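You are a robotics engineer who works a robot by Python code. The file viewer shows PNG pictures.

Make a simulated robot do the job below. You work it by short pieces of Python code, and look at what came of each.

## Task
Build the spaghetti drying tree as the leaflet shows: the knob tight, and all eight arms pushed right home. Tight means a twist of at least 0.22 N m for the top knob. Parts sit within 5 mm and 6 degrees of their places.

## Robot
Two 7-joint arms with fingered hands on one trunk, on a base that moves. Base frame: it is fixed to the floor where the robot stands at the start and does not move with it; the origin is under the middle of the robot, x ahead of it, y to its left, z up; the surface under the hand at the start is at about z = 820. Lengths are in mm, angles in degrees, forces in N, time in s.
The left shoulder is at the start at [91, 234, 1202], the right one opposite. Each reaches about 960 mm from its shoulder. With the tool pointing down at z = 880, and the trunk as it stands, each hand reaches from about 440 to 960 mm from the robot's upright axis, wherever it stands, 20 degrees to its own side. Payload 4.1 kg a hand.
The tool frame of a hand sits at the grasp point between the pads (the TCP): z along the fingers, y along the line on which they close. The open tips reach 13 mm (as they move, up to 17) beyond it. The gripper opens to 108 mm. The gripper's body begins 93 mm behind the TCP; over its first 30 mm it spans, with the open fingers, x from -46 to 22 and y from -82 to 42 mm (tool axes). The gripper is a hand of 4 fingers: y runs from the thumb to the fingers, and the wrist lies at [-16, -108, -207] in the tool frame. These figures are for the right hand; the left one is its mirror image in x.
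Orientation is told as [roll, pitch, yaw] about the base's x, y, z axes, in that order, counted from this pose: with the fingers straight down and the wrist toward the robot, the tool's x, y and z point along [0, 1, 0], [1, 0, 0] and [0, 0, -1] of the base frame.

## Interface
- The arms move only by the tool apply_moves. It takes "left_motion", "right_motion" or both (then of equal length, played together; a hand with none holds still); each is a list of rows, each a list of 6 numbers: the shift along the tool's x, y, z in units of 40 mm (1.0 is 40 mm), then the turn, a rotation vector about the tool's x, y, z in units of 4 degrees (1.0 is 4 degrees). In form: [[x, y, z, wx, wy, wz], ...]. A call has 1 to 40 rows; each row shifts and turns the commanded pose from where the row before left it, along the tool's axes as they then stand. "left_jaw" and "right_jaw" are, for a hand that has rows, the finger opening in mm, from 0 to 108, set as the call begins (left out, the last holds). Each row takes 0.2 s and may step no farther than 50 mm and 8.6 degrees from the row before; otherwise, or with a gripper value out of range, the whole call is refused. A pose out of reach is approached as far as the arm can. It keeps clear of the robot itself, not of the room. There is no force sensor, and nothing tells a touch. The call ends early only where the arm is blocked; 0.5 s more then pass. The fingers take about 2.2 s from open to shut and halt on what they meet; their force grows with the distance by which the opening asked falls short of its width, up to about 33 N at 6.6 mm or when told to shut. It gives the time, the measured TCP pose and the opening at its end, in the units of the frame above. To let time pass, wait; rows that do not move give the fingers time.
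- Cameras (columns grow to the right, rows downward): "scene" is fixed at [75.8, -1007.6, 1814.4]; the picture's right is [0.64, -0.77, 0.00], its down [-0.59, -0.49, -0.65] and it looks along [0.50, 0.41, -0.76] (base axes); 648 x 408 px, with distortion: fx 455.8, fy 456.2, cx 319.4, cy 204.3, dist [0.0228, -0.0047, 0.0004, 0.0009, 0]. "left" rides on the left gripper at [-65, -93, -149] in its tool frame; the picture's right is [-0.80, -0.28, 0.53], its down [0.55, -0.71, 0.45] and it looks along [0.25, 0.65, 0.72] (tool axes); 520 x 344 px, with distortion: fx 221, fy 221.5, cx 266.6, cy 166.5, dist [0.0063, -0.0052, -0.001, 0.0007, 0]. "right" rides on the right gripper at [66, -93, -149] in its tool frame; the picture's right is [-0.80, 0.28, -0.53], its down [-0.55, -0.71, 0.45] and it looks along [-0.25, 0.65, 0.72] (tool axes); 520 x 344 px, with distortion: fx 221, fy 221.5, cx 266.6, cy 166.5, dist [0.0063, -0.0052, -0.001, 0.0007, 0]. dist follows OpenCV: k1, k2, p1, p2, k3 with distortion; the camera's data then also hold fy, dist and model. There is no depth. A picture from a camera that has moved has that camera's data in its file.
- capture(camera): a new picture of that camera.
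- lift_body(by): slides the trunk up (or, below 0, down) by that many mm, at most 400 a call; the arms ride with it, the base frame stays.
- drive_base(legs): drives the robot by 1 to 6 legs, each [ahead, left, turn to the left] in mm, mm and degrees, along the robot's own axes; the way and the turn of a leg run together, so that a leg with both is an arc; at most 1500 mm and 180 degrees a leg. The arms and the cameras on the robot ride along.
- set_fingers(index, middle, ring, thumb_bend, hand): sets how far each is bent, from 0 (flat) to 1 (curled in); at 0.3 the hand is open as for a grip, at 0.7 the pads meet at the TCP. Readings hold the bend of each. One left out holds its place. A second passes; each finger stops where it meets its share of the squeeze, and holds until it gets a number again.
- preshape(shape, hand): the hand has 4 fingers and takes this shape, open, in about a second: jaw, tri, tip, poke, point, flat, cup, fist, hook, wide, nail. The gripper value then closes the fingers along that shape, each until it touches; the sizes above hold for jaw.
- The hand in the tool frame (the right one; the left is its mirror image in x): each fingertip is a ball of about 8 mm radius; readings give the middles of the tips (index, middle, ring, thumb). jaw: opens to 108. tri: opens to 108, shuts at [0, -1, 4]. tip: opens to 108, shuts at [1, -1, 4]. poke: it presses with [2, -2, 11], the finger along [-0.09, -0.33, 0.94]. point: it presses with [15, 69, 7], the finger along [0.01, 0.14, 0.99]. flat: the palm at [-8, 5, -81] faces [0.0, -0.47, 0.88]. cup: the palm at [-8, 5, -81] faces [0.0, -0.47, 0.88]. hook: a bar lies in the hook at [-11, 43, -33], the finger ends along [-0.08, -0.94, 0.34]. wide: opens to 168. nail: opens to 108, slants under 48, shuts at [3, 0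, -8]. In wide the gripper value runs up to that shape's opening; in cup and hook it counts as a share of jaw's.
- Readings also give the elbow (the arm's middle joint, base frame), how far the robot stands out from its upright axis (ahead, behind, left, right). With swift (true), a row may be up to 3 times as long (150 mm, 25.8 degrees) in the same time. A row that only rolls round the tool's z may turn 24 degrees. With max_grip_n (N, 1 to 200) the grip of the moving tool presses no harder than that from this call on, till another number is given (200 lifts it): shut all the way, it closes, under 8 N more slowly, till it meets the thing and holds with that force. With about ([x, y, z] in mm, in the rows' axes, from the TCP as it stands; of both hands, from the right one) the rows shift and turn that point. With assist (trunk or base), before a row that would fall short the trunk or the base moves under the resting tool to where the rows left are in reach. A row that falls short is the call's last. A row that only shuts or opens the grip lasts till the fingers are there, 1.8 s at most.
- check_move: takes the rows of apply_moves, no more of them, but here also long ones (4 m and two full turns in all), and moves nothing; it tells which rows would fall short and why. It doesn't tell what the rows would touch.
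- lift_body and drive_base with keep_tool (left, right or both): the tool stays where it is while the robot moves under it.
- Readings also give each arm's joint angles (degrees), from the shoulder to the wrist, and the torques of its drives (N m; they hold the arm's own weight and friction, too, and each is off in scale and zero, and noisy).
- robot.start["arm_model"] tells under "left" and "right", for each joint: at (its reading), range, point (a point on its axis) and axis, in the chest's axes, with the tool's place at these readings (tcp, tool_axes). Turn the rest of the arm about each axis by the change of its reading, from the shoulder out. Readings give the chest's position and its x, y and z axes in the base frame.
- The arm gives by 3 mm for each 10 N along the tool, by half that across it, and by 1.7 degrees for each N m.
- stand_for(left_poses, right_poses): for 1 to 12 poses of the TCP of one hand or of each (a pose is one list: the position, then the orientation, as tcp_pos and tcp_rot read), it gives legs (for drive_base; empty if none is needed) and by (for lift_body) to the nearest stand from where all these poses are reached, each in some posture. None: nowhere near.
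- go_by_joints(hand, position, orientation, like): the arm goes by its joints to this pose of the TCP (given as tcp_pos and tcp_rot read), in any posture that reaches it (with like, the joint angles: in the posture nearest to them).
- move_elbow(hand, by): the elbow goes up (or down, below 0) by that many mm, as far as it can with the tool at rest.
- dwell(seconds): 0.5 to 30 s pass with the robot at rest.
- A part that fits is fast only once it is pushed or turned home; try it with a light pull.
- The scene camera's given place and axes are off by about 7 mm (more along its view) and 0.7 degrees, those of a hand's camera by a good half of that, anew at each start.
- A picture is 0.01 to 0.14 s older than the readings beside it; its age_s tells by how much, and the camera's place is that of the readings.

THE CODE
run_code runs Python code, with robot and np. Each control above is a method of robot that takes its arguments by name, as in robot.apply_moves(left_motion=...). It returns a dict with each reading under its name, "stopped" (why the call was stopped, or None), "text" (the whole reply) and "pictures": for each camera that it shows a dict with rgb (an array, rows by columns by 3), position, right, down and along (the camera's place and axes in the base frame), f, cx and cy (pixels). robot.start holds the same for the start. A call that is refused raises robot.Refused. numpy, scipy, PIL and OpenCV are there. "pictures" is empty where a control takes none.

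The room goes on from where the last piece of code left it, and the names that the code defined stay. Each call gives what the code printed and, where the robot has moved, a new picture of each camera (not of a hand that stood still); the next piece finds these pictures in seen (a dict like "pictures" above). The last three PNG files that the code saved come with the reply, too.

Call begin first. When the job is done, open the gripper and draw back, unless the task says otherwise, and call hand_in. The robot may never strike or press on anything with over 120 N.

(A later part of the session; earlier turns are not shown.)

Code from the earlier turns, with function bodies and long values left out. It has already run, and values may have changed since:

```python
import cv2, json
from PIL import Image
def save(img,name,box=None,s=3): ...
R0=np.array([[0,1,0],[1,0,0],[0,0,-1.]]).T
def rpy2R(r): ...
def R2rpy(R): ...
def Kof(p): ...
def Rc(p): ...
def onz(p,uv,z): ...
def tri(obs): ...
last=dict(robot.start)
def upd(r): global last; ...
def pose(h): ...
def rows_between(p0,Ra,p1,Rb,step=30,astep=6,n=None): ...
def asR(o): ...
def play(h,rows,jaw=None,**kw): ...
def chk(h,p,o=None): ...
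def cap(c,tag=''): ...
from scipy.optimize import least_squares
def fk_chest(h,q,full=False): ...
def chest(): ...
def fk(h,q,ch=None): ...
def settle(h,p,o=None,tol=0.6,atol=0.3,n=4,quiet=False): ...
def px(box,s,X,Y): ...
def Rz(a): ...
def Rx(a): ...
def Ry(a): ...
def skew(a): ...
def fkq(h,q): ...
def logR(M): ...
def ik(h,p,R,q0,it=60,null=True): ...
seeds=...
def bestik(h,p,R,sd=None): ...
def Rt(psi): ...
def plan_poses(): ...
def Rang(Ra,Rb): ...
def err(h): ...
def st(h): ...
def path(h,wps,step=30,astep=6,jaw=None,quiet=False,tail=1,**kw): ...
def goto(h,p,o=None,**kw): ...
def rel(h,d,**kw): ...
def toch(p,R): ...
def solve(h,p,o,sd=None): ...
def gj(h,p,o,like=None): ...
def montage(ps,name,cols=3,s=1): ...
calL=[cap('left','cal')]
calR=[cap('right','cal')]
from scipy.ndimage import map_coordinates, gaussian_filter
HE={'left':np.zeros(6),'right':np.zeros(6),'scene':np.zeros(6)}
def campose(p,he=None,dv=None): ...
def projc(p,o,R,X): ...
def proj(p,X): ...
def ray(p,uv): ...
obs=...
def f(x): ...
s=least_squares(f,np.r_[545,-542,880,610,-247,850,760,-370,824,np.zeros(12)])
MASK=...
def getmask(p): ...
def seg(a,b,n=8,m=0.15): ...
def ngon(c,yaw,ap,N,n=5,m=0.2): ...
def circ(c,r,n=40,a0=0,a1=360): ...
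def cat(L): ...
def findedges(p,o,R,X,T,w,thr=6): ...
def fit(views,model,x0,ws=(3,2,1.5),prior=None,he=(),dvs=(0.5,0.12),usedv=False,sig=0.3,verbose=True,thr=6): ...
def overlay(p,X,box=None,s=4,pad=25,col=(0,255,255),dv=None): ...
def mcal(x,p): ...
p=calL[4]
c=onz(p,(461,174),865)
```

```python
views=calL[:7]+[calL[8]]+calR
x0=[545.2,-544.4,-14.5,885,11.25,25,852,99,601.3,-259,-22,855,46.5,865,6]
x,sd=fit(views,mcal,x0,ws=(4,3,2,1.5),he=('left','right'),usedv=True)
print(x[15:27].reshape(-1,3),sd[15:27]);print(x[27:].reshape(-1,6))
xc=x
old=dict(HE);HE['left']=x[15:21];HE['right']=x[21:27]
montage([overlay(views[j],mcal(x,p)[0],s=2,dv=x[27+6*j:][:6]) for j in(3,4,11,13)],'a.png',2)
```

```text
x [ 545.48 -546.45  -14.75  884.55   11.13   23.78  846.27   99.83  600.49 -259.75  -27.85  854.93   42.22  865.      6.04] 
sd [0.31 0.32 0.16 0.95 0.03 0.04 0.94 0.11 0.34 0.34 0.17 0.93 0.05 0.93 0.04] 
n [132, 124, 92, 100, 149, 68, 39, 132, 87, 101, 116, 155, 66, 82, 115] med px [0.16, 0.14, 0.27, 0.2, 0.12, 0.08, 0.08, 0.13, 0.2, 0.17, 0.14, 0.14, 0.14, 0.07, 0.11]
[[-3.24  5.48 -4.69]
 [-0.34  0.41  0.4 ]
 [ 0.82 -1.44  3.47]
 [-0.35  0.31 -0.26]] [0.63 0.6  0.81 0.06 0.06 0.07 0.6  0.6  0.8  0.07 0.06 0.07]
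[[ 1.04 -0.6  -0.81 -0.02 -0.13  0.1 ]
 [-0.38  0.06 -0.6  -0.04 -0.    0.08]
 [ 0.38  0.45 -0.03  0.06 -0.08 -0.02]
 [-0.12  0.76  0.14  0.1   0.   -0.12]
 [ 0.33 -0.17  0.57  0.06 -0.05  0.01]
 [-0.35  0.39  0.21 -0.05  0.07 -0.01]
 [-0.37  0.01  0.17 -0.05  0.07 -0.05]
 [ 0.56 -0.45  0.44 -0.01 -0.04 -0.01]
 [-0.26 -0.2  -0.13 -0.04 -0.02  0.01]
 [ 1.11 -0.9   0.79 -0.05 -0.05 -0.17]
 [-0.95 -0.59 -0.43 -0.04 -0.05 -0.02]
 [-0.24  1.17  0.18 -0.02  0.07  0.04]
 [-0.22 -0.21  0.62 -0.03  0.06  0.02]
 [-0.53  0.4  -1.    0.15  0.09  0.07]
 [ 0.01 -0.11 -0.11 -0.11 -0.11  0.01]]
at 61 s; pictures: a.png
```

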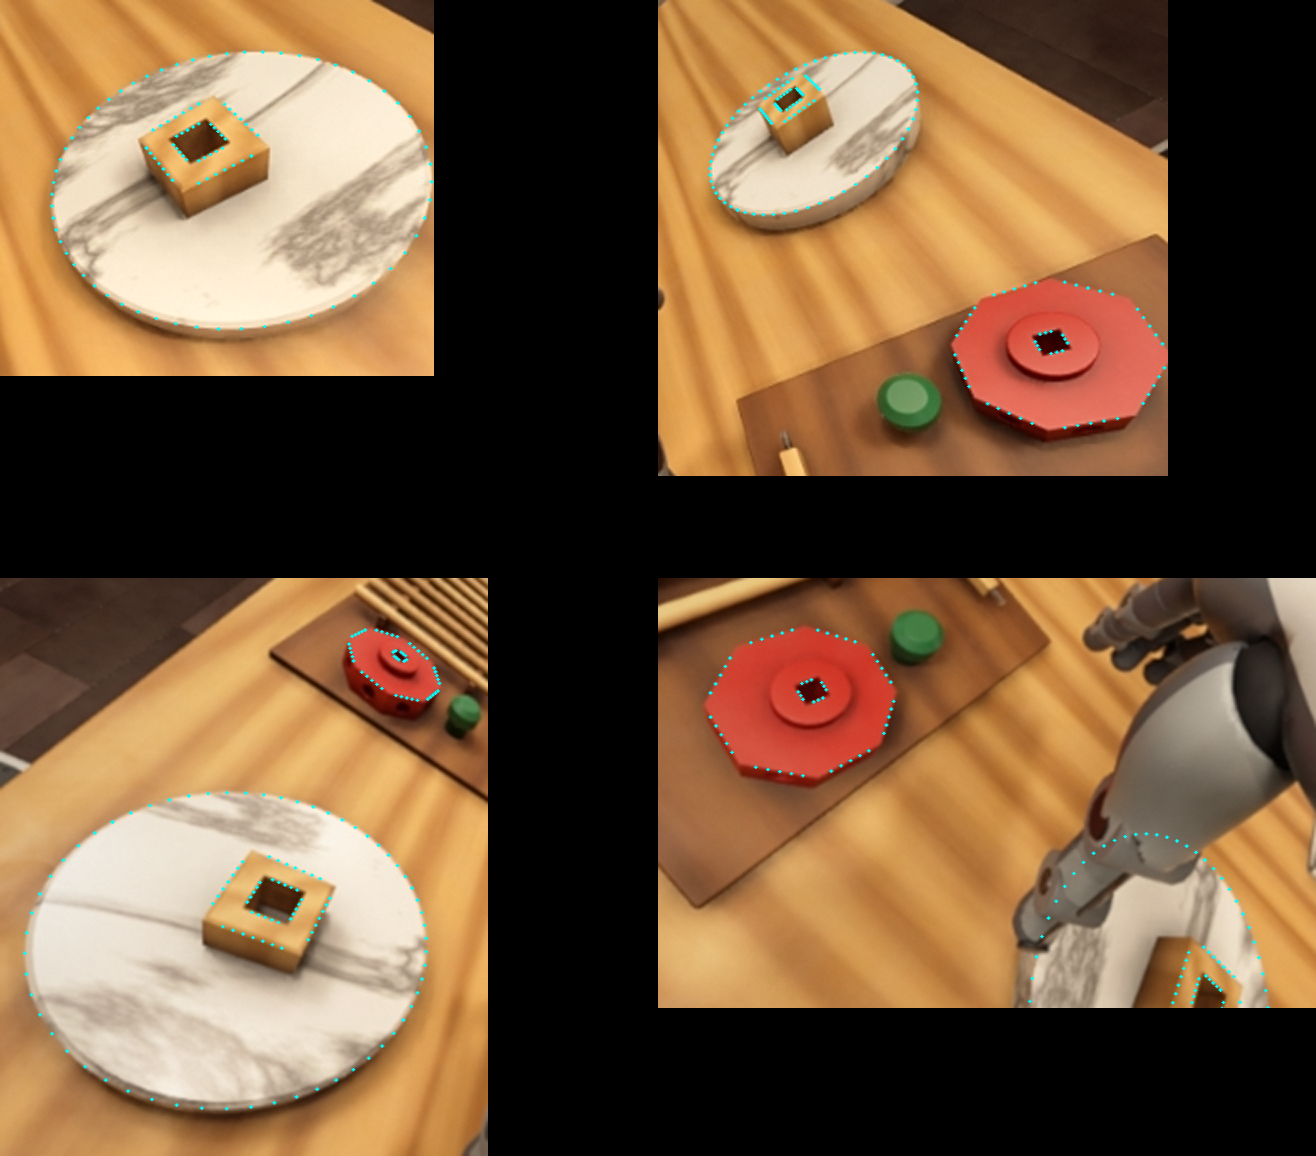

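```python
for j,p in enumerate(views): p['dv']=xc[27+6*j:][:6]
def sph(p,c,r,n=24):
    o,_=campose(p,None,p.get('dv'));d=c-o;L=np.linalg.norm(d);d/=L;a=np.cross(d,[0.1,0.2,1]);a/=np.linalg.norm(a);b=np.cross(d,a);t=np.linspace(0,2*np.pi,n,endpoint=False)[:,None]
    rr=r*np.sqrt(1-(r/L)**2);return c-d*r*r/L+rr*(a*np.cos(t)+b*np.sin(t)),-a*np.sin(t)+b*np.cos(t)
ims=[]
for h,p in(('left',calL[2]),('right',calR[3])):
    q=dict(p);q.pop('dv');t,R=p['tcp'];tips=np.array(last[h+'_fingertips'])@R.T+t
    ims.append(overlay(q,cat([sph(q,c,8) for c in tips[:3]])[0],s=7,pad=12));ims.append(overlay(q,sph(q,tips[3],8)[0],s=7,pad=18))
montage(ims,'a.png',2)
save(calL[7]['rgb'],'b.png',(260,40,520,344),4)
save(calL[6]['rgb'],'c.png',(240,50,520,320),4)
```

```text
at 61 s; pictures: a.png, b.png, c.png
```

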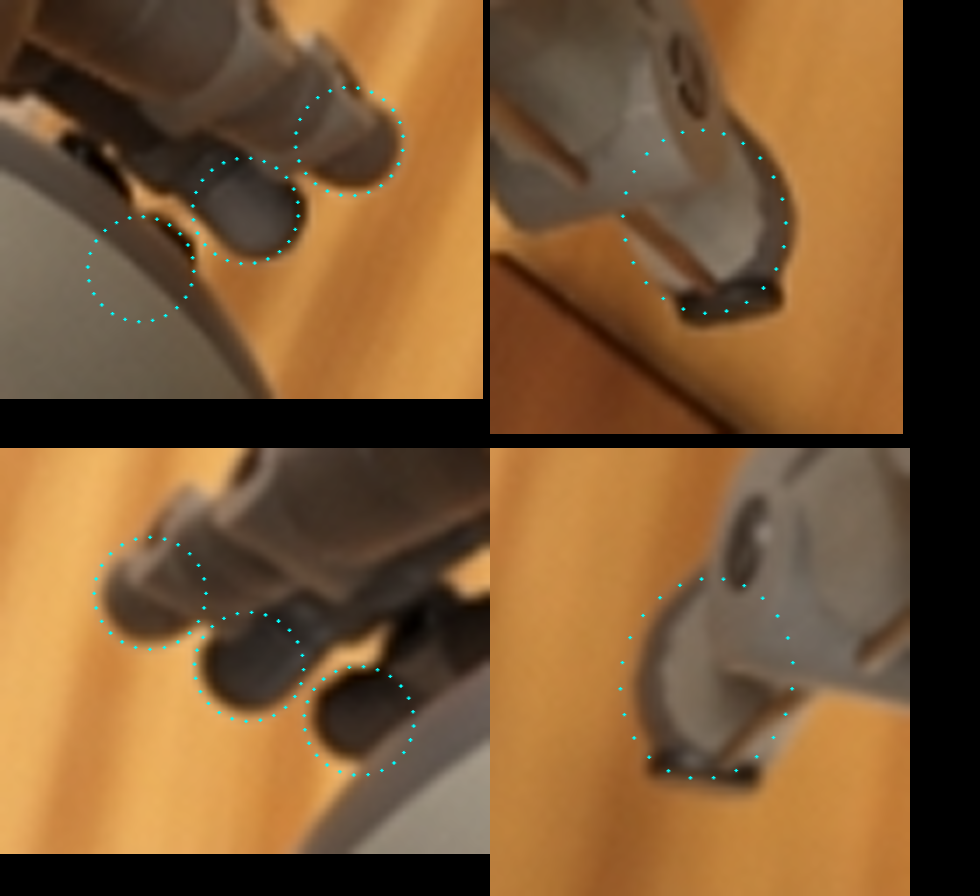

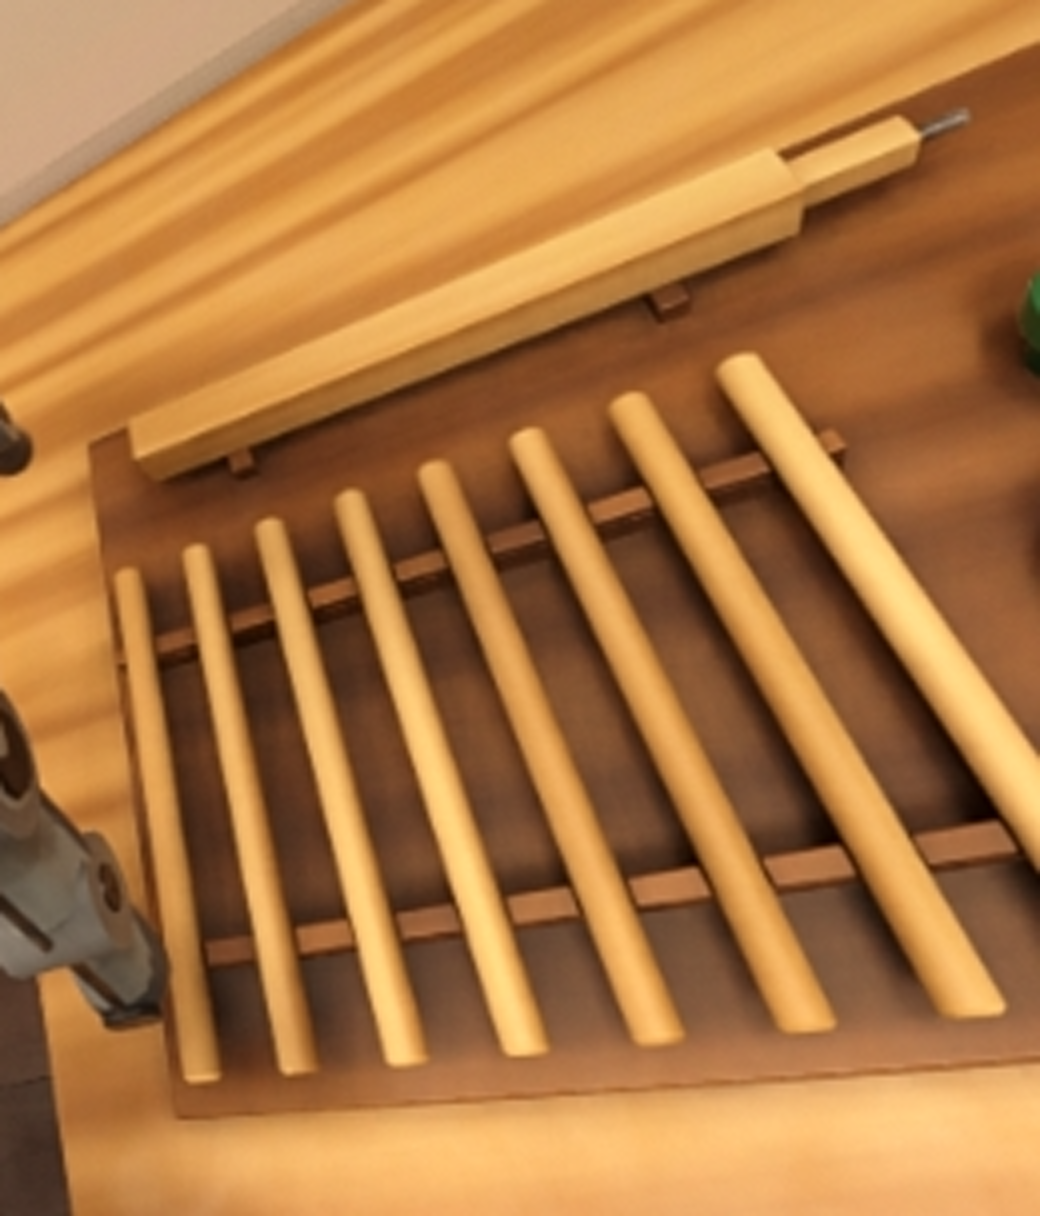

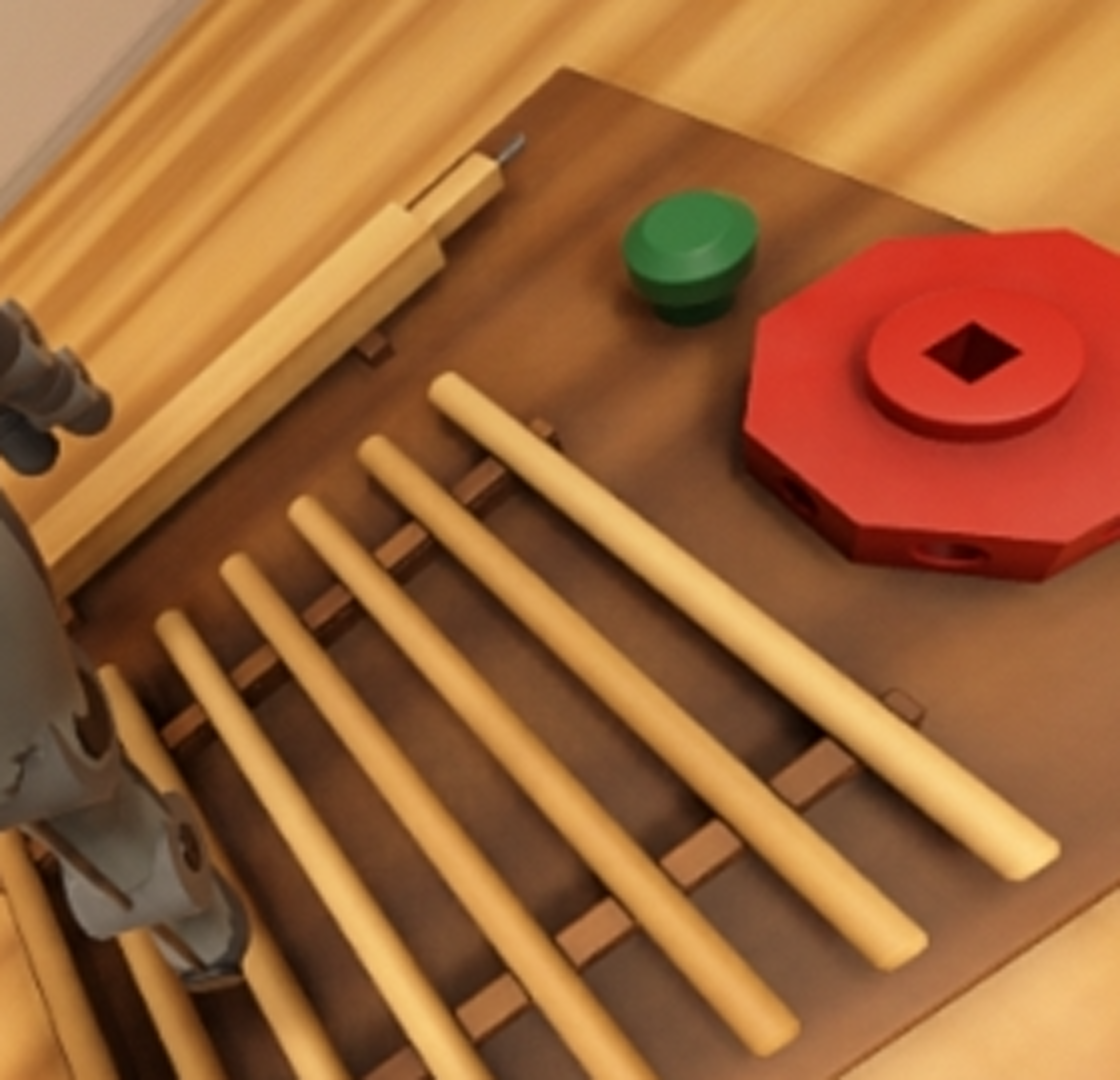

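```python
A=[(773,148),(802,190),(801,234),(900,116),(919,134),(916,164),(967,117),(738,367),(627,404),(527,439),(434,470),(350,499)]
B=[(393,201),(433,232),(445,265),(477,151),(498,164),(505,188),(521,138),(444,387),(373,448),(302,508),(235,565),(170,621)]
for u,v in zip(A,B): print(tri([(calL[7],px((260,40),4,*u)),(calL[6],px((240,50),4,*v))]))
for u,v in zip([(973,1008),(806,1023),(657,1038)],[(1036,862),(906,952),(778,1039)]): print(tri([(calL[7],px((260,40),4,*u)),(calL[6],px((240,50),4,*v))]))
print('post left end',[onz(calL[7],px((260,40),4,*u),856) for u in[(137,459),(130,420)]])
print('knob top',tri([(calL[6],px((240,50),4,692,222)),(calL[4],(390.3,202.5)),(calR[5],(180.5,157))]))
```

```text
(array([ 754.5 , -264.54,  881.38]), [0.87, 0.87])
(array([ 749.65, -271.29,  858.42]), [0.21, 0.21])
(array([ 733.83, -254.63,  865.33]), [0.54, 0.54])
(array([ 743.1 , -295.77,  871.56]), [0.99, 0.99])
(array([ 740.99, -301.55,  859.45]), [0.51, 0.51])
(array([ 732.53, -291.05,  861.12]), [0.34, 0.34])
(array([ 723.93, -293.11,  883.01]), [1.0, 1.0])
(array([ 713.27, -214.32,  859.77]), [1.05, 1.05])
(array([ 728.91, -190.13,  850.02]), [1.01, 1.01])
(array([ 737.24, -160.05,  854.49]), [1.03, 1.03])
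(array([ 751.08, -132.77,  849.36]), [1.01, 1.01])
(array([ 761.33, -104.23,  849.89]), [0.92, 0.92])
(array([ 600.07,  -46.67, 1338.61]), [10.64, 10.64])
(array([ 590.93,  -70.43, 1312.83]), [13.36, 13.36])
(array([581.89, -86.73, 997.33]), [15.79, 15.79])
post left end [array([834.89, -48.06, 856.  ]), array([855.54, -55.53, 856.  ])]
knob top (array([ 670.75, -284.33,  861.21]), [3.03, 1.83, 2.69])
at 61 s; pictures: none, as the robot has not moved
```

```python
_fe=findedges
def findedges(p,o,R,X,T,*a):
    if len(a)==3: vis,w,thr=a
    else: (w,thr),vis=a,True
    ok,e,nr=_fe(p,o,R,X,T,w,thr);return ok&vis,e,nr
def catv(L):
    return np.vstack([l[0] for l in L]),np.vstack([l[1] for l in L]),np.concatenate([(np.ones(len(l[0]),bool)&(l[2] if len(l)>2 else True)) for l in L])
def camo(p): return campose(p,None,p.get('dv'))[0]
def prism(p,c,R,ap,z0,z1,N=4,nl=10,ne=3,ends=(True,True),zl=None):
    # prism along R[:,2]; faces normal at k*360/N from R[:,0]
    o=camo(p);out=[];c=np.array(c,float);ax=R[:,2];hl=ap*np.tan(np.pi/N)
    nr=[R@np.array([np.cos(2*np.pi*k/N),np.sin(2*np.pi*k/N),0]) for k in range(N)]
    fv=[(o-c-ap*n)@n>0 for n in nr];ev=[(o-c-z0*ax)@ax<0,(o-c-z1*ax)@ax>0]
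    za,zb=zl or (z0,z1)
    for k,n in enumerate(nr):
        t=np.cross(ax,n);e=c+ap*n+hl*t
        if nl: out.append(seg(e+za*ax,e+zb*ax,nl,0.2 if nl<4 else .06)+(fv[k] or fv[(k+1)%N],))
        for j,z in enumerate((z0,z1)):
            if ends[j]: out.append(seg(c+ap*n-hl*t+z*ax,c+ap*n+hl*t+z*ax,ne,.25)+((fv[k] or ev[j]) if ends[j] is True else fv[k],))
    return out
def cyl(p,a,b,r,n=12,ends=(True,True),m=0.05):
    o=camo(p);a=np.array(a,float);b=np.array(b,float);d=(b-a)/np.linalg.norm(b-a);v=o-a;v-=d*(v@d);L=np.linalg.norm(v);v/=L;s=np.cross(d,v);out=[]
    for sg in(1,-1):
        off=r*(v*r/L+sg*s*np.sqrt(1-(r/L)**2));out.append(seg(a+off,b+off,n,m))
    for j,(c,dd) in enumerate(((a,-d),(b,d))):
        if ends[j]:
            sg=-1 if (o-c)@dd>0 else 1
            t=np.radians([-40,-20,0,20,40])[:,None];out.append((c+r*(sg*v*np.cos(t)+s*np.sin(t)),-sg*v*np.sin(t)+s*np.cos(t)))
    return out
def postparts(p,c,R,w,L,w2,L2,Ls):
    return prism(p,c,R,w,0,L,nl=16)+prism(p,c,R,w2,L,L+L2,nl=4,ne=2,ends=(False,True),zl=(L+8,L+L2))+cyl(p,c+R[:,2]*(L+L2+3),c+R[:,2]*(L+L2+Ls),2.5,3,(False,True),.2)
def mpost(x,p):
    R=Rz(x[3])@Ry(90);return catv(postparts(p,x[:3],R,*x[4:9]))
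for z in(850,856,862):
    Q=np.array([onz(calL[7],px((260,40),4,*u),z) for u in[(137,459),(130,420),(773,148),(802,190)]]);print(Q[:2].mean(0),Q[2:].mean(0),np.linalg.norm(Q[0]-Q[1]),np.linalg.norm(Q[3]-Q[0]))
Q0=onz(calL[7],px((260,40),4,133.5,439.5),858);Q1=onz(calL[7],px((260,40),4,787.5,169),858);d=Q1-Q0
xp0=[Q0[0],Q0[1],847,np.degrees(np.arctan2(d[1],d[0])),11,np.linalg.norm(d),6,35,14]
pv=[calL[4],calL[5],calL[6],calL[7],calL[8],calR[4],calR[5],calR[6]]
xp,_=fit(pv,mpost,xp0,ws=(4,3,2,1.5))
def ov(p,m,x,**k):
    r=m(x,p);return overlay(p,r[0][r[2]] if len(r)>2 else r[0],**k)
montage([ov(p,mpost,xp,s=3,pad=12) for p in pv[:4]+[calR[5],calR[4]]],'a.png',3)
```

```text
[850.53 -51.38 850.  ] [ 764.14 -281.21  850.  ] 22.401365648264097 244.65633026752067
[845.22 -51.8  856.  ] [ 760.54 -277.05  856.  ] 21.956211937164888 239.79458768126221
[839.91 -52.21 862.  ] [ 756.95 -272.9   862.  ] 21.511058226065572 234.93284509500384
x [ 843.61  -51.48  849.46 -110.2    10.89  239.58    5.85   33.57   14.09] 
sd [0.15 0.14 0.12 0.03 0.04 0.19 0.06 0.16 0.16] 
n [43, 68, 66, 59, 62, 86, 82, 82] med px [0.25, 0.35, 0.29, 0.73, 0.24, 0.33, 0.2, 0.17]
at 61 s; pictures: none, as the robot has not moved
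```

View /workdir/runs/start0/a.png

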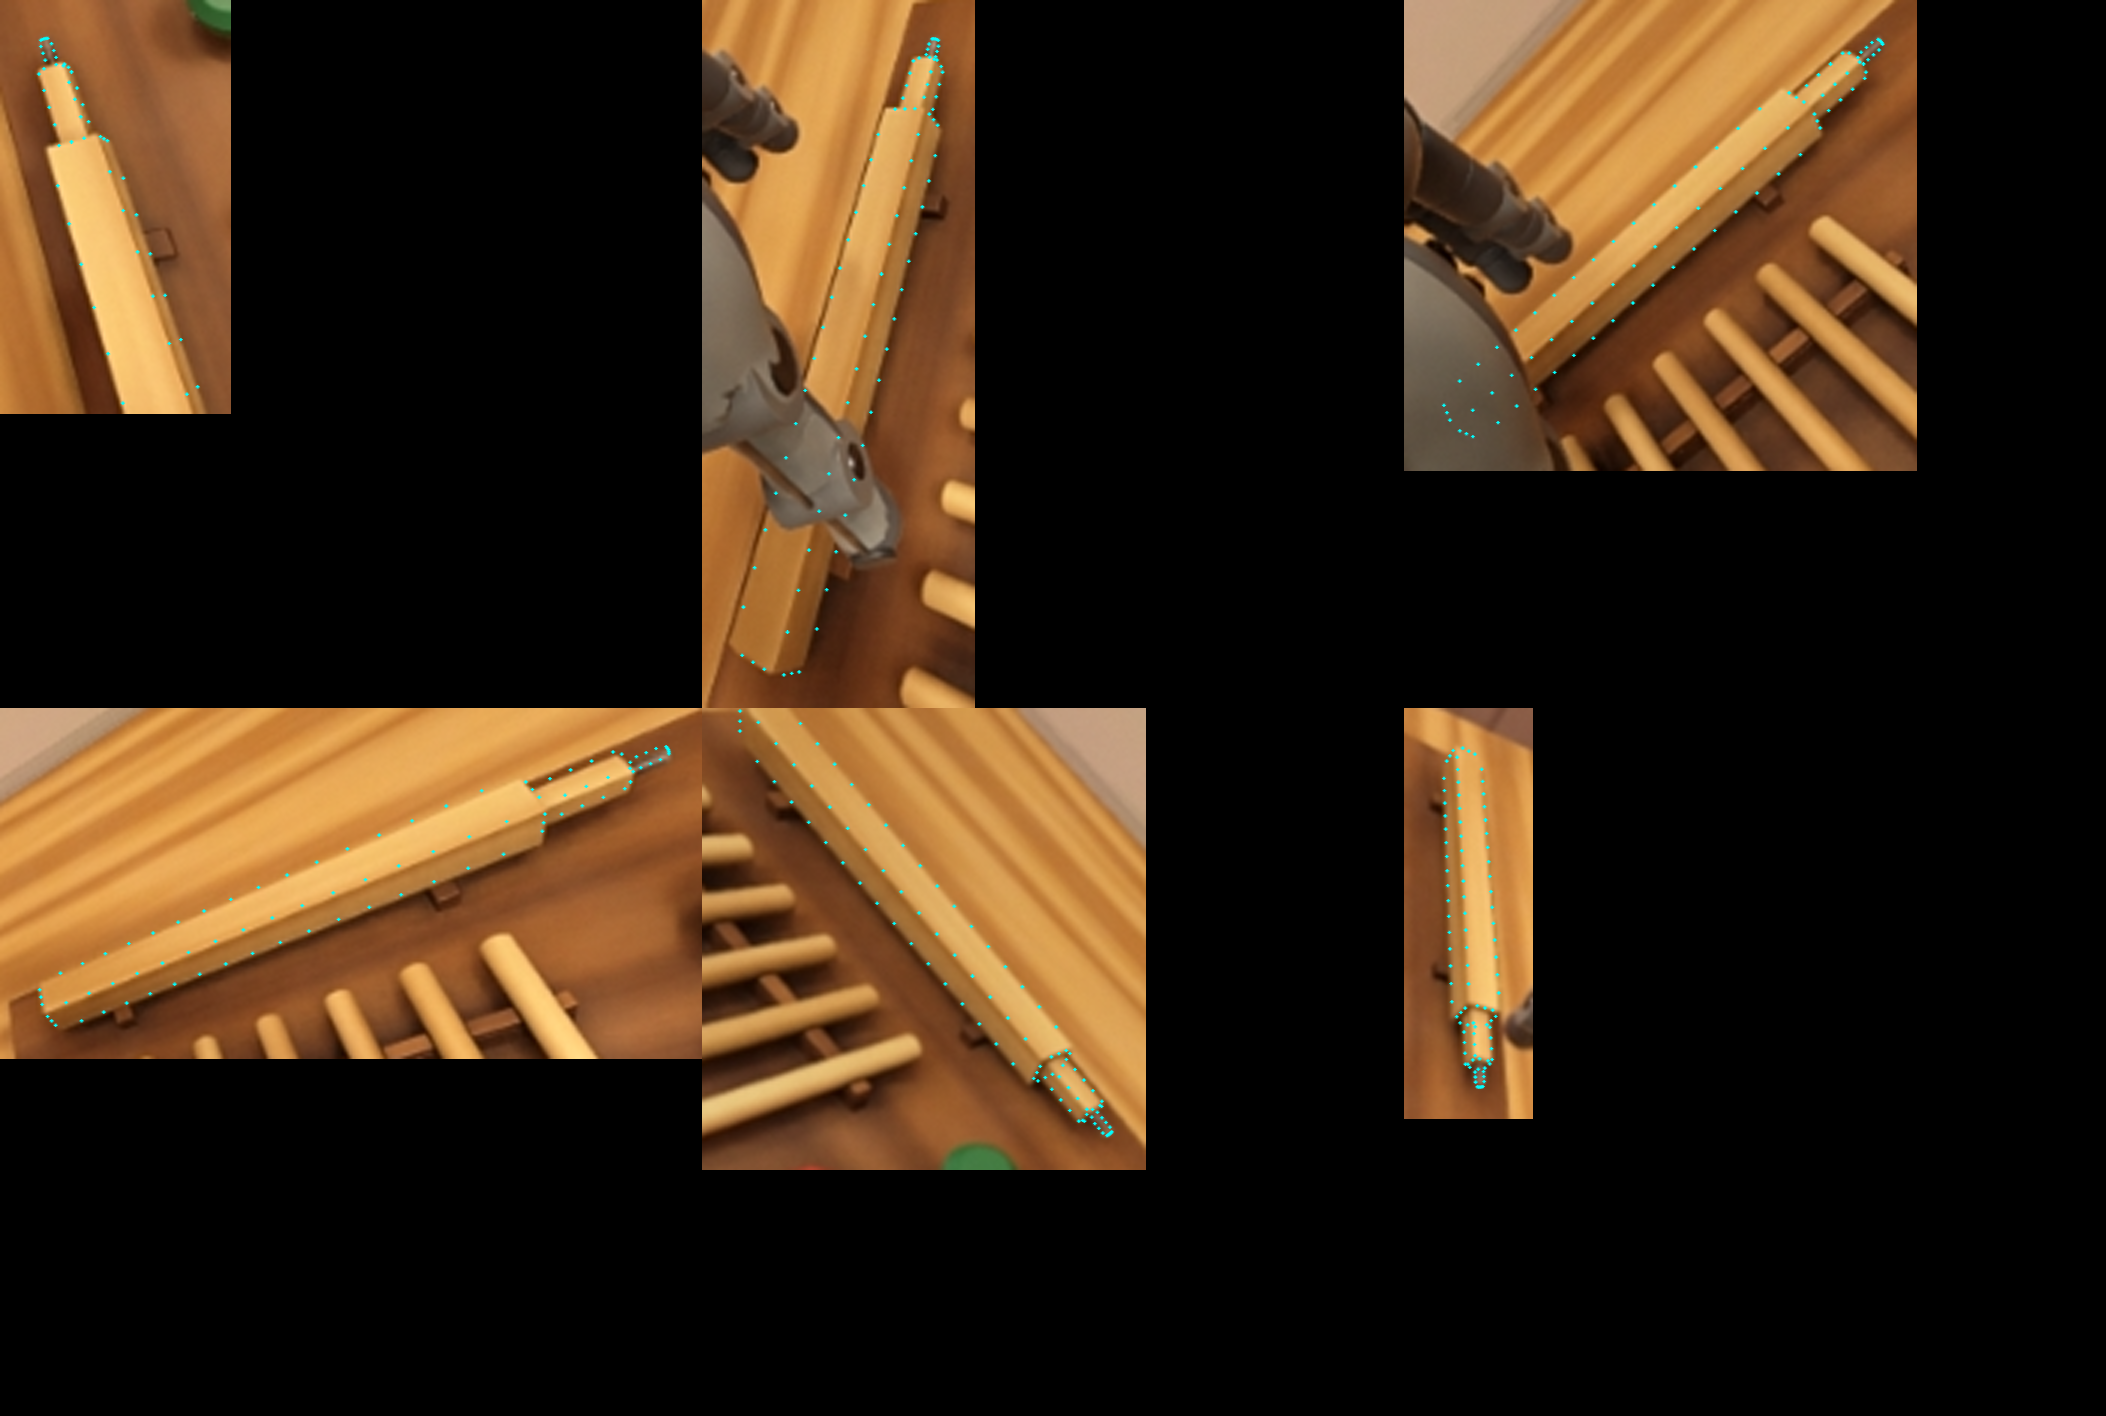

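```python
def montage(ps,name,cols=3,s=1):
    ims=[cv2.resize(p['rgb'] if isinstance(p,dict) else p,None,fx=s,fy=s,interpolation=cv2.INTER_CUBIC) for p in ps]
    rows=[]
    for i in range(0,len(ims),cols):
        g=ims[i:i+cols];H=max(a.shape[0] for a in g);rows.append(np.hstack([np.pad(a,((0,H-a.shape[0]),(0,4),(0,0))) for a in g]))
    W=max(r.shape[1] for r in rows);im=np.vstack([np.pad(r,((0,4),(0,W-r.shape[1]),(0,0))) for r in rows])
    k=min(1,1590/max(im.shape[:2]))
    if k<1: im=cv2.resize(im,None,fx=k,fy=k,interpolation=cv2.INTER_AREA)
    Image.fromarray(im).save(name)
def dirv(yaw,pit=0): return np.array([np.cos(np.radians(yaw))*np.cos(np.radians(pit)),np.sin(np.radians(yaw))*np.cos(np.radians(pit)),np.sin(np.radians(pit))])
Fa=[(738,367),(627,404),(527,439),(434,470),(350,499),(269,526),(196,552),(127,576)];Ne=[None,(973,1003),(806,1018),(657,1033),(525,1044),(406,1055),(298,1065),(202,1073)]
F3=np.array([onz(calL[7],px((260,40),4,*u),849) for u in Fa]);N3=np.array([onz(calL[7],px((260,40),4,*u),849) if u else onz(calL[6],px((240,50),4,1036,862),849) for u in Ne])
print(np.c_[F3,N3,np.linalg.norm(F3-N3,axis=1)])
def marms(x,p):
    out=[]
    for i in range(8):
        c=np.r_[x[3+3*i:5+3*i],x[0]];d=dirv(x[5+3*i]);out+=cyl(p,c-d*x[1]/2,c+d*x[1]/2,x[2],10)
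    return catv(out)
xa0=np.r_[849,180,6,np.ravel(np.c_[(F3+N3)[:,:2]/2,np.full(8,-20.3)])]
xa,_=fit([calL[4],calL[5],calL[6],calL[7],calL[8],calR[4],calR[5]],marms,xa0,ws=(3,2,1.5))
print(xa[3:].reshape(-1,3))
montage([ov(p,marms,xa,s=3,pad=12) for p in(calL[5],calL[7])],'a.png',2)
montage([overlay(p,np.array([[670.75,-284.33,861.2]]),s=8,pad=28) for p in(calL[4],calL[5],calL[6],calL[8],calR[2],calR[3],calR[4],calR[5])],'b.png',4)
```

```text
[[ 717.39 -218.46  849.    554.37 -158.69  849.    173.63]
 [ 728.68 -189.6   849.    564.92 -129.5   849.    174.44]
 [ 739.26 -160.79  849.    575.94 -100.44  849.    174.11]
 [ 750.44 -132.07  849.    586.56  -71.04  849.    174.88]
 [ 761.04 -103.69  849.    597.39  -42.26  849.    174.8 ]
 [ 772.44  -74.34  849.    608.03  -13.2   849.    175.41]
 [ 782.89  -45.39  849.    618.69   16.03  849.    175.31]
 [ 793.72  -16.15  849.    629.33   44.53  849.    175.23]]
x [ 847.48  180.61    5.6   636.55 -189.32  -20.42  647.4  -160.23  -20.41  658.19 -131.07  -20.43  669.19 -101.9   -20.45  679.96  -72.79  -20.56  690.86
  -43.65  -20.44  701.65  -14.69  -20.63  712.32   14.25  -20.59] 
sd [0.05 0.07 0.02 0.1  0.05 0.05 0.07 0.04 0.04 0.08 0.05 0.05 0.08 0.05 0.05 0.09 0.05 0.05 0.1  0.07 0.07 0.11 0.08 0.09 0.11 0.09 0.1 ] 
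n [33, 130, 146, 195, 142, 134, 120] med px [0.2, 0.15, 0.1, 0.26, 0.23, 0.27, 0.18]
[[ 636.55 -189.32  -20.42]
 [ 647.4  -160.23  -20.41]
 [ 658.19 -131.07  -20.43]
 [ 669.19 -101.9   -20.45]
 [ 679.96  -72.79  -20.56]
 [ 690.86  -43.65  -20.44]
 [ 701.65  -14.69  -20.63]
 [ 712.32   14.25  -20.59]]
at 61 s; pictures: a.png, b.png
```

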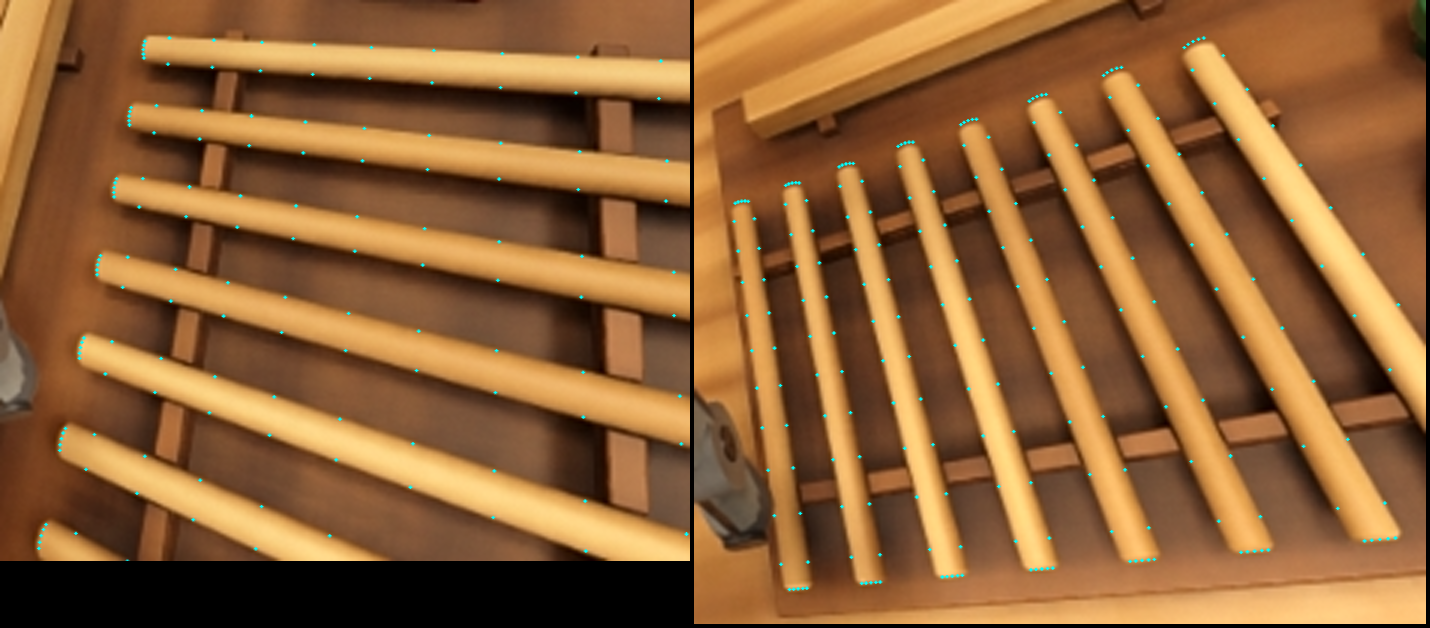

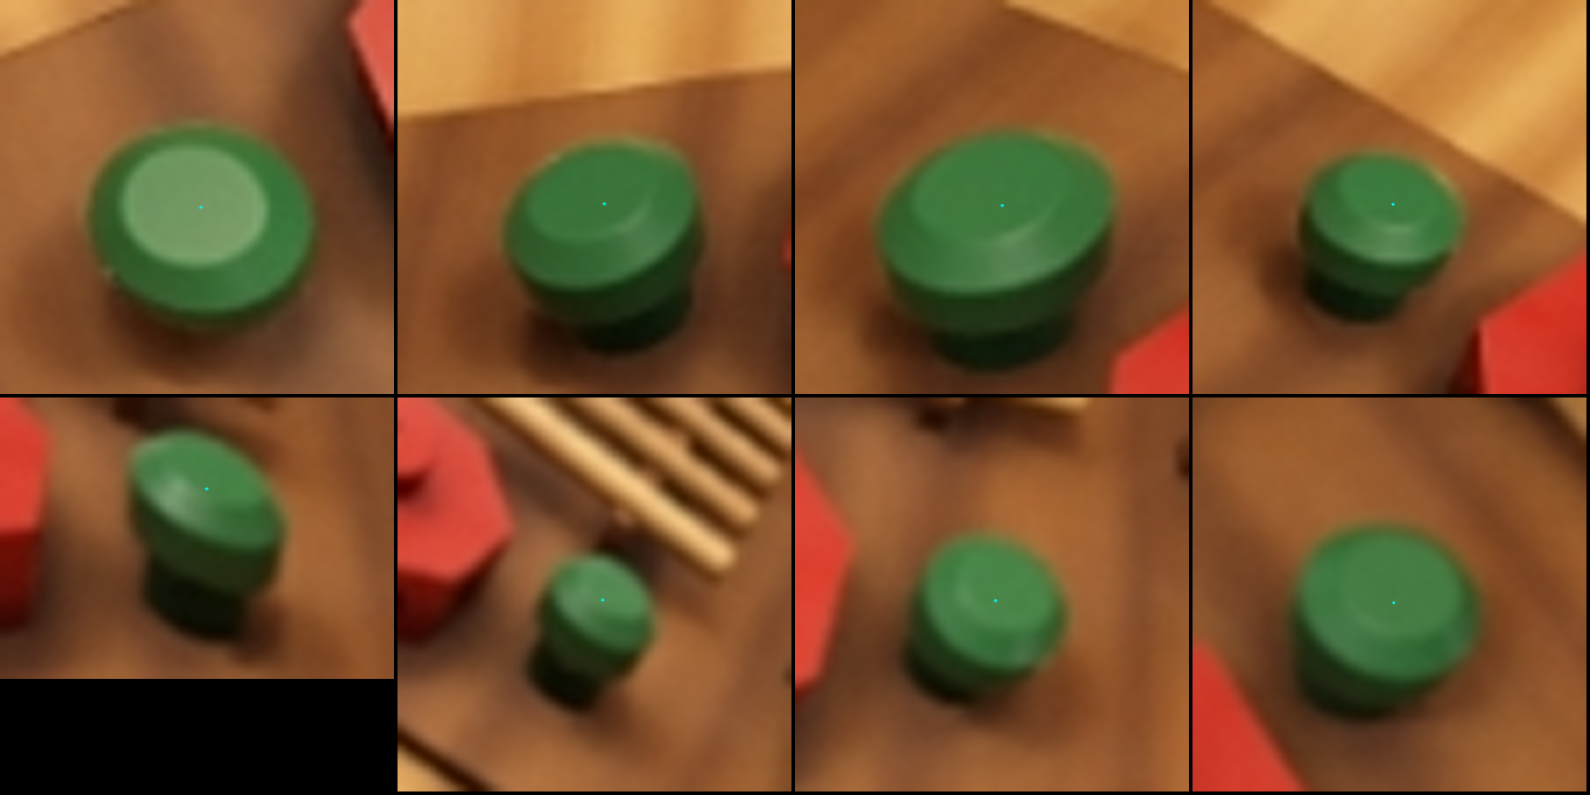

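```python
goto('right',[500,-760,1020],[0,0,-10])
def grip(h,w,n=1,show=True,**kw):
    r=upd(robot.apply_moves(**{h+'_motion':[[0.]*6]*n,h+'_jaw':w},**kw))
    if show: print(h,'w',last[h+'_grip_width'],'tips',last[h+'_fingertips'],'bend',last[h+'_bend'])
    return r
ims=[]
for shp in('jaw','tri','tip','nail'):
    upd(robot.preshape(shape=shp,hand='left'));print(shp)
    for w in(84,50,30,22,12):
        grip('left',w)
    ims.append(cap('left'))
montage(ims,'a.png',2,1.5)
```

```text
right pos [499.1, -757.6, 1021.6] rot [0.0, 0.3, -10.3] err [-0.9  2.4  1.6] [ 0.1  0.3 -0.3] w 107.7 q [ 24  55 -21 125  41 -85  43] t 63.3
jaw
left w 84.1 tips [[-9.0, 49.5, 4.4], [9.4, 48.8, 4.7], [27.1, 50.2, -0.2], [6.0, -49.5, 3.6]] bend [0.39, 0.39, 0.39, 0.39]
left w 43.6 tips [[-8.4, 26.7, 3.6], [10.0, 29.9, 4.1], [26.6, 33.3, -0.1], [2.2, -25.1, 1.8]] bend [0.56, 0.53, 0.52, 0.56]
left w 28.1 tips [[-8.0, 20.0, 4.1], [9.3, 21.7, 3.8], [27.1, 23.4, -0.3], [1.0, -19.7, 3.3]] bend [0.61, 0.6, 0.59, 0.6]
left w 23.8 tips [[-8.3, 17.2, 4.1], [10.4, 19.0, 4.3], [26.3, 18.4, 0.1], [0.5, -14.7, 2.5]] bend [0.63, 0.62, 0.62, 0.62]
left w 10.1 tips [[-8.1, 11.6, 4.1], [10.0, 12.9, 4.4], [27.1, 15.0, -0.3], [-1.3, -12.0, 2.9]] bend [0.67, 0.66, 0.65, 0.66]
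tri
left w 85.7 tips [[-9.3, 49.8, 5.1], [9.0, 48.8, 4.5], [26.9, -7.8, -59.7], [6.6, -49.8, 3.4]] bend [0.39, 0.39, 0.95, 0.38]
left w 49.9 tips [[-8.5, 31.8, 3.5], [10.5, 32.9, 4.9], [26.9, -8.3, -59.4], [2.9, -32.9, 3.2]] bend [0.52, 0.51, 0.95, 0.52]
left w 27.3 tips [[-8.9, 18.8, 2.6], [10.1, 19.1, 2.8], [27.6, -8.5, -61.3], [0.0, -16.4, 2.2]] bend [0.62, 0.62, 0.96, 0.61]
left w 23.3 tips [[-9.6, 17.8, 3.8], [9.5, 18.4, 4.1], [27.3, -7.6, -60.1], [-0.6, -17.4, 1.7]] bend [0.63, 0.63, 0.95, 0.62]
left w 13.5 tips [[-8.4, 12.0, 3.9], [8.8, 11.5, 3.5], [27.3, -7.6, -60.1], [-0.5, -12.6, 0.8]] bend [0.67, 0.67, 0.95, 0.65]
tip
left w 82.4 tips [[0.6, 48.1, 5.0], [9.1, -4.3, -50.9], [26.6, -8.6, -58.9], [4.8, -47.7, 3.5]] bend [0.4, 0.93, 0.95, 0.4]
left w 48.6 tips [[-0.3, 32.1, 4.8], [9.1, -4.3, -50.9], [27.1, -8.2, -59.9], [3.0, -33.0, 3.5]] bend [0.51, 0.93, 0.95, 0.51]
left w 28.2 tips [[-0.3, 22.1, 4.1], [9.1, -4.3, -50.9], [27.1, -8.2, -59.9], [0.8, -22.7, 3.1]] bend [0.59, 0.93, 0.95, 0.59]
left w 17.4 tips [[-0.7, 17.5, 5.5], [10.7, -3.8, -51.3], [27.1, -8.2, -59.9], [0.7, -20.1, 2.6]] bend [0.62, 0.93, 0.95, 0.63]
left w 10.3 tips [[-0.6, 8.8, 2.5], [8.3, -4.3, -51.5], [27.0, -7.1, -60.1], [-1.0, -11.0, 2.4]] bend [0.7, 0.93, 0.95, 0.66]
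nail
left w 80.9 tips [[0.4, 48.5, 4.1], [10.1, -4.2, -51.7], [26.6, -6.8, -59.7], [5.9, -49.2, 2.9]] bend [0.39, 0.93, 0.95, 0.4]
left w 49.4 tips [[0.2, 31.0, -7.0], [10.1, -4.2, -51.7], [26.6, -6.8, -59.7], [1.2, -32.8, -8.3]] bend [0.58, 0.93, 0.95, 0.28]
left w 29.3 tips [[-1.3, 22.2, -6.7], [9.0, -3.8, -49.5], [26.6, -7.9, -59.6], [0.3, -23.2, -9.2]] bend [0.67, 0.93, 0.95, 0.3]
left w 21.7 tips [[-2.5, 17.9, -7.1], [9.2, -3.3, -51.4], [27.1, -7.9, -60.3], [-1.0, -19.5, -9.0]] bend [0.7, 0.93, 0.95, 0.3]
left w 10.8 tips [[-2.7, 13.4, -8.1], [10.6, -3.6, -49.6], [26.6, -7.3, -60.2], [-1.1, -14.1, -8.7]] bend [0.72, 0.93, 0.95, 0.29]
at 92 s; pictures: scene, right, left, a.png
```

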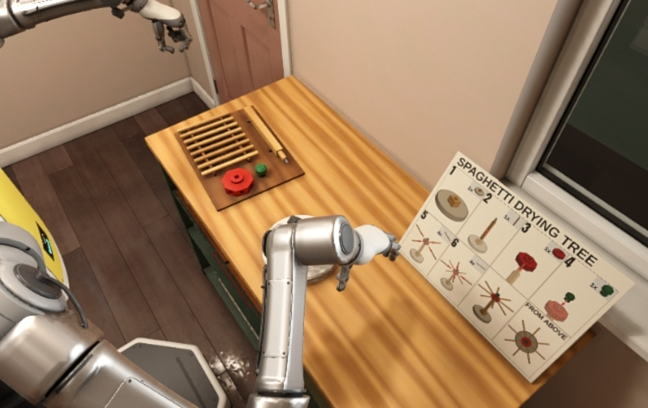

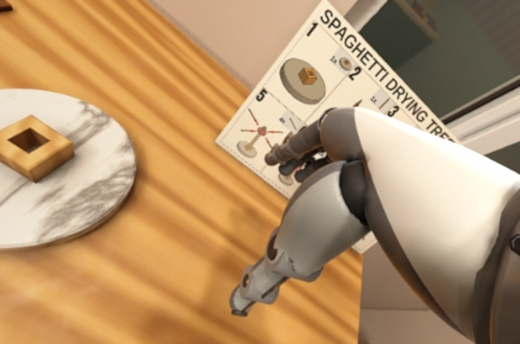

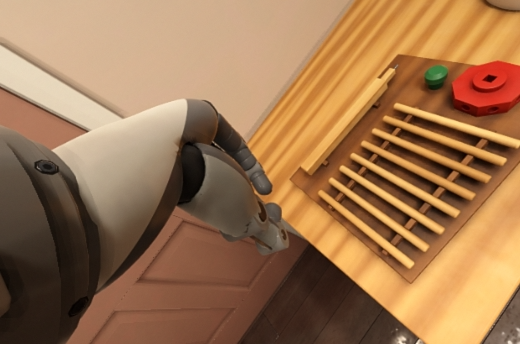

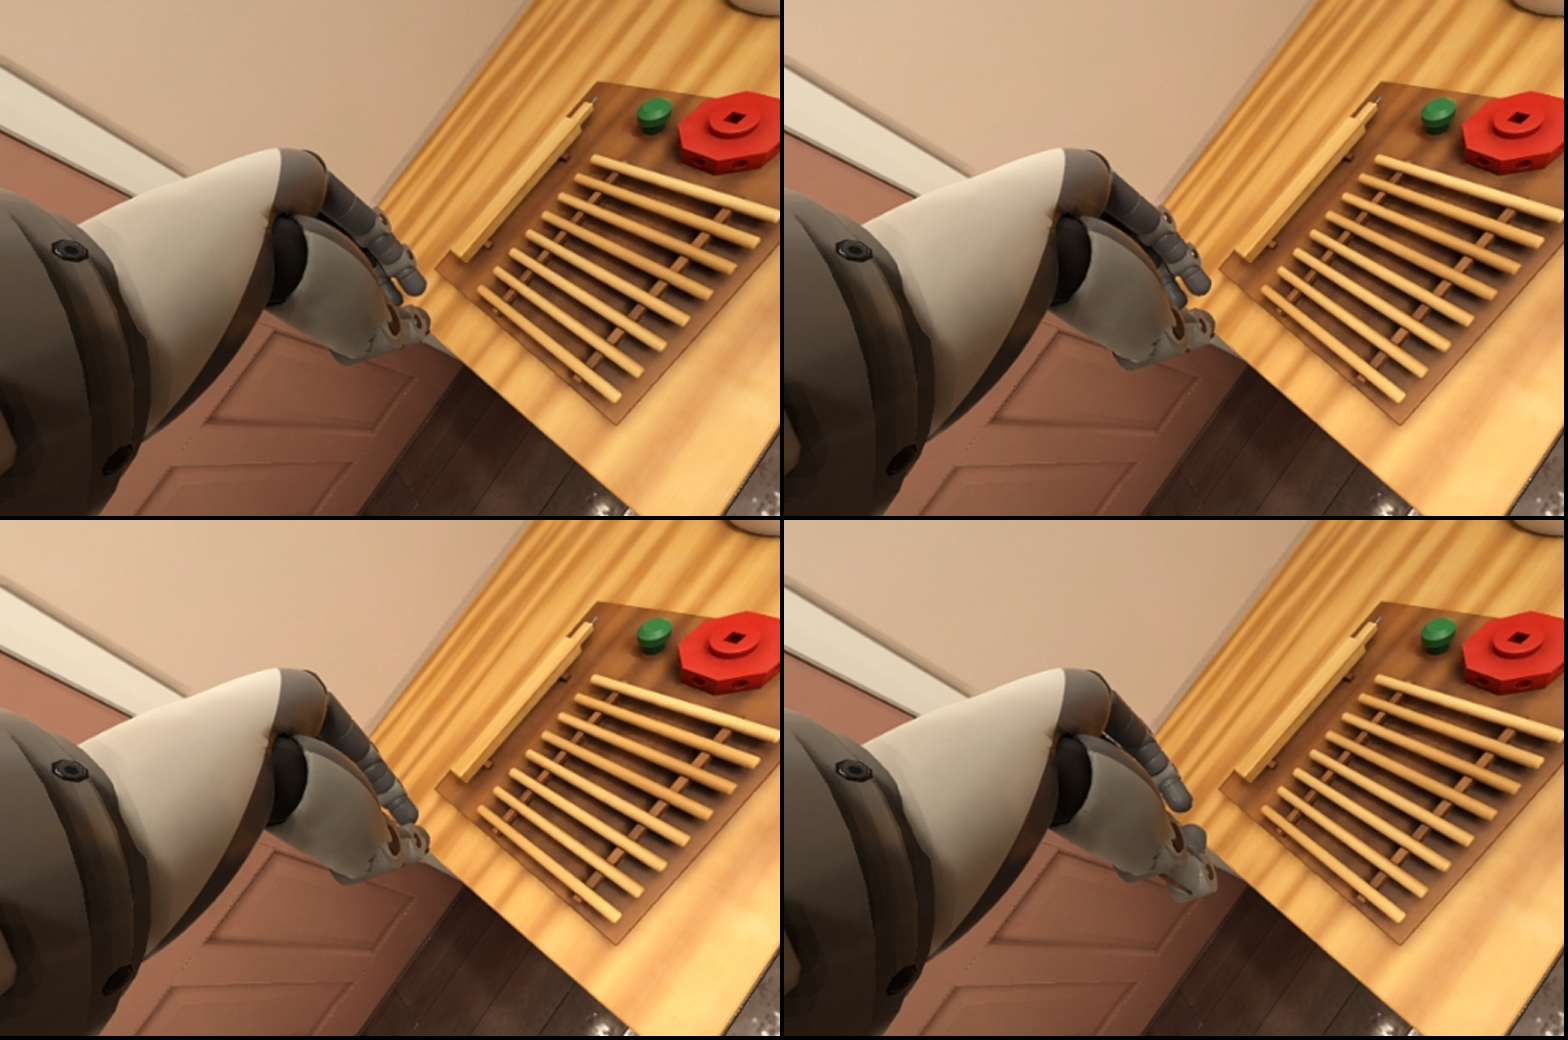

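```python
upd(robot.preshape(shape='jaw',hand='left'));grip('left',46,3)
SOCK=np.array([545.5,-546.45,884.5]);SY=-14.75
G=np.array([xp[0],xp[1],850])+125*dirv(xp[3]);print(G)
Rin=Rz(SY)@Rx(-90)@R0
for s in seeds:
    m,q,pts=solve('left',[545.5,-546,1020],Rin,[s]);print(int(m),np.round(q),pts[3].round(),pts[5].round())
goto('left',G+[0,0,45],[0,0,xp[3]+90],tail=2)
p=cap('left');p['mask']=getmask(p)
x,_=fit([p],mpost,xp,ws=(2,1.5),prior=[3,3,.5,1,.01,.01,.01,.01,.01])
grip('left',46)
montage([ov(p,mpost,xp,s=3,box=(130,60,520,344))],'a.png',1)
```

```text
left w 46.2 tips [[-8.5, 29.8, 4.9], [10.4, 30.9, 3.6], [28.0, 32.4, -0.3], [2.8, -31.4, 3.3]] bend [0.53, 0.53, 0.53, 0.52]
[ 800.44 -168.79  850.  ]
35 [ 18.  12. -40. 105.  32. -20.  80.] [284. -58. 933.] [ 494. -318. 1004.]
31 [ 62.  38. -87. 109. 132.  36.  27.] [ 500.  -15. 1164.] [ 494. -318. 1004.]
42 [ 24.  20. -51.  98.  -4.  -8. 125.] [327. -28. 957.] [ 493. -318. 1004.]
40 [ 22.  17. -48. 102.  13. -12. 105.] [313. -36. 948.] [ 494. -318. 1004.]
11 [  20.   13.  -33.   87.  -87.   17. -161.] [299. -57. 940.] [ 494. -318. 1004.]
left pos [798.3, -166.2, 897.1] rot [-0.2, 0.0, -20.4] err [-2.1  2.6  2.1] [-0.2  0.1 -0.2] w 46.2 q [ 38  44 -39  88  37 -61  35] t 98.6
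x [ 844.34  -52.6   848.66 -110.48   10.89  239.58    5.85   33.57   14.09] 
sd [0.14 0.11 0.18 0.04 0.01 0.01 0.01 0.01 0.01] 
n [63] med px [0.23]
left w 46.2 tips [[-8.5, 29.8, 4.9], [10.4, 30.9, 3.6], [28.0, 32.4, -0.3], [2.8, -31.4, 3.3]] bend [0.53, 0.53, 0.53, 0.52]
at 99 s; pictures: scene, left, a.png
```

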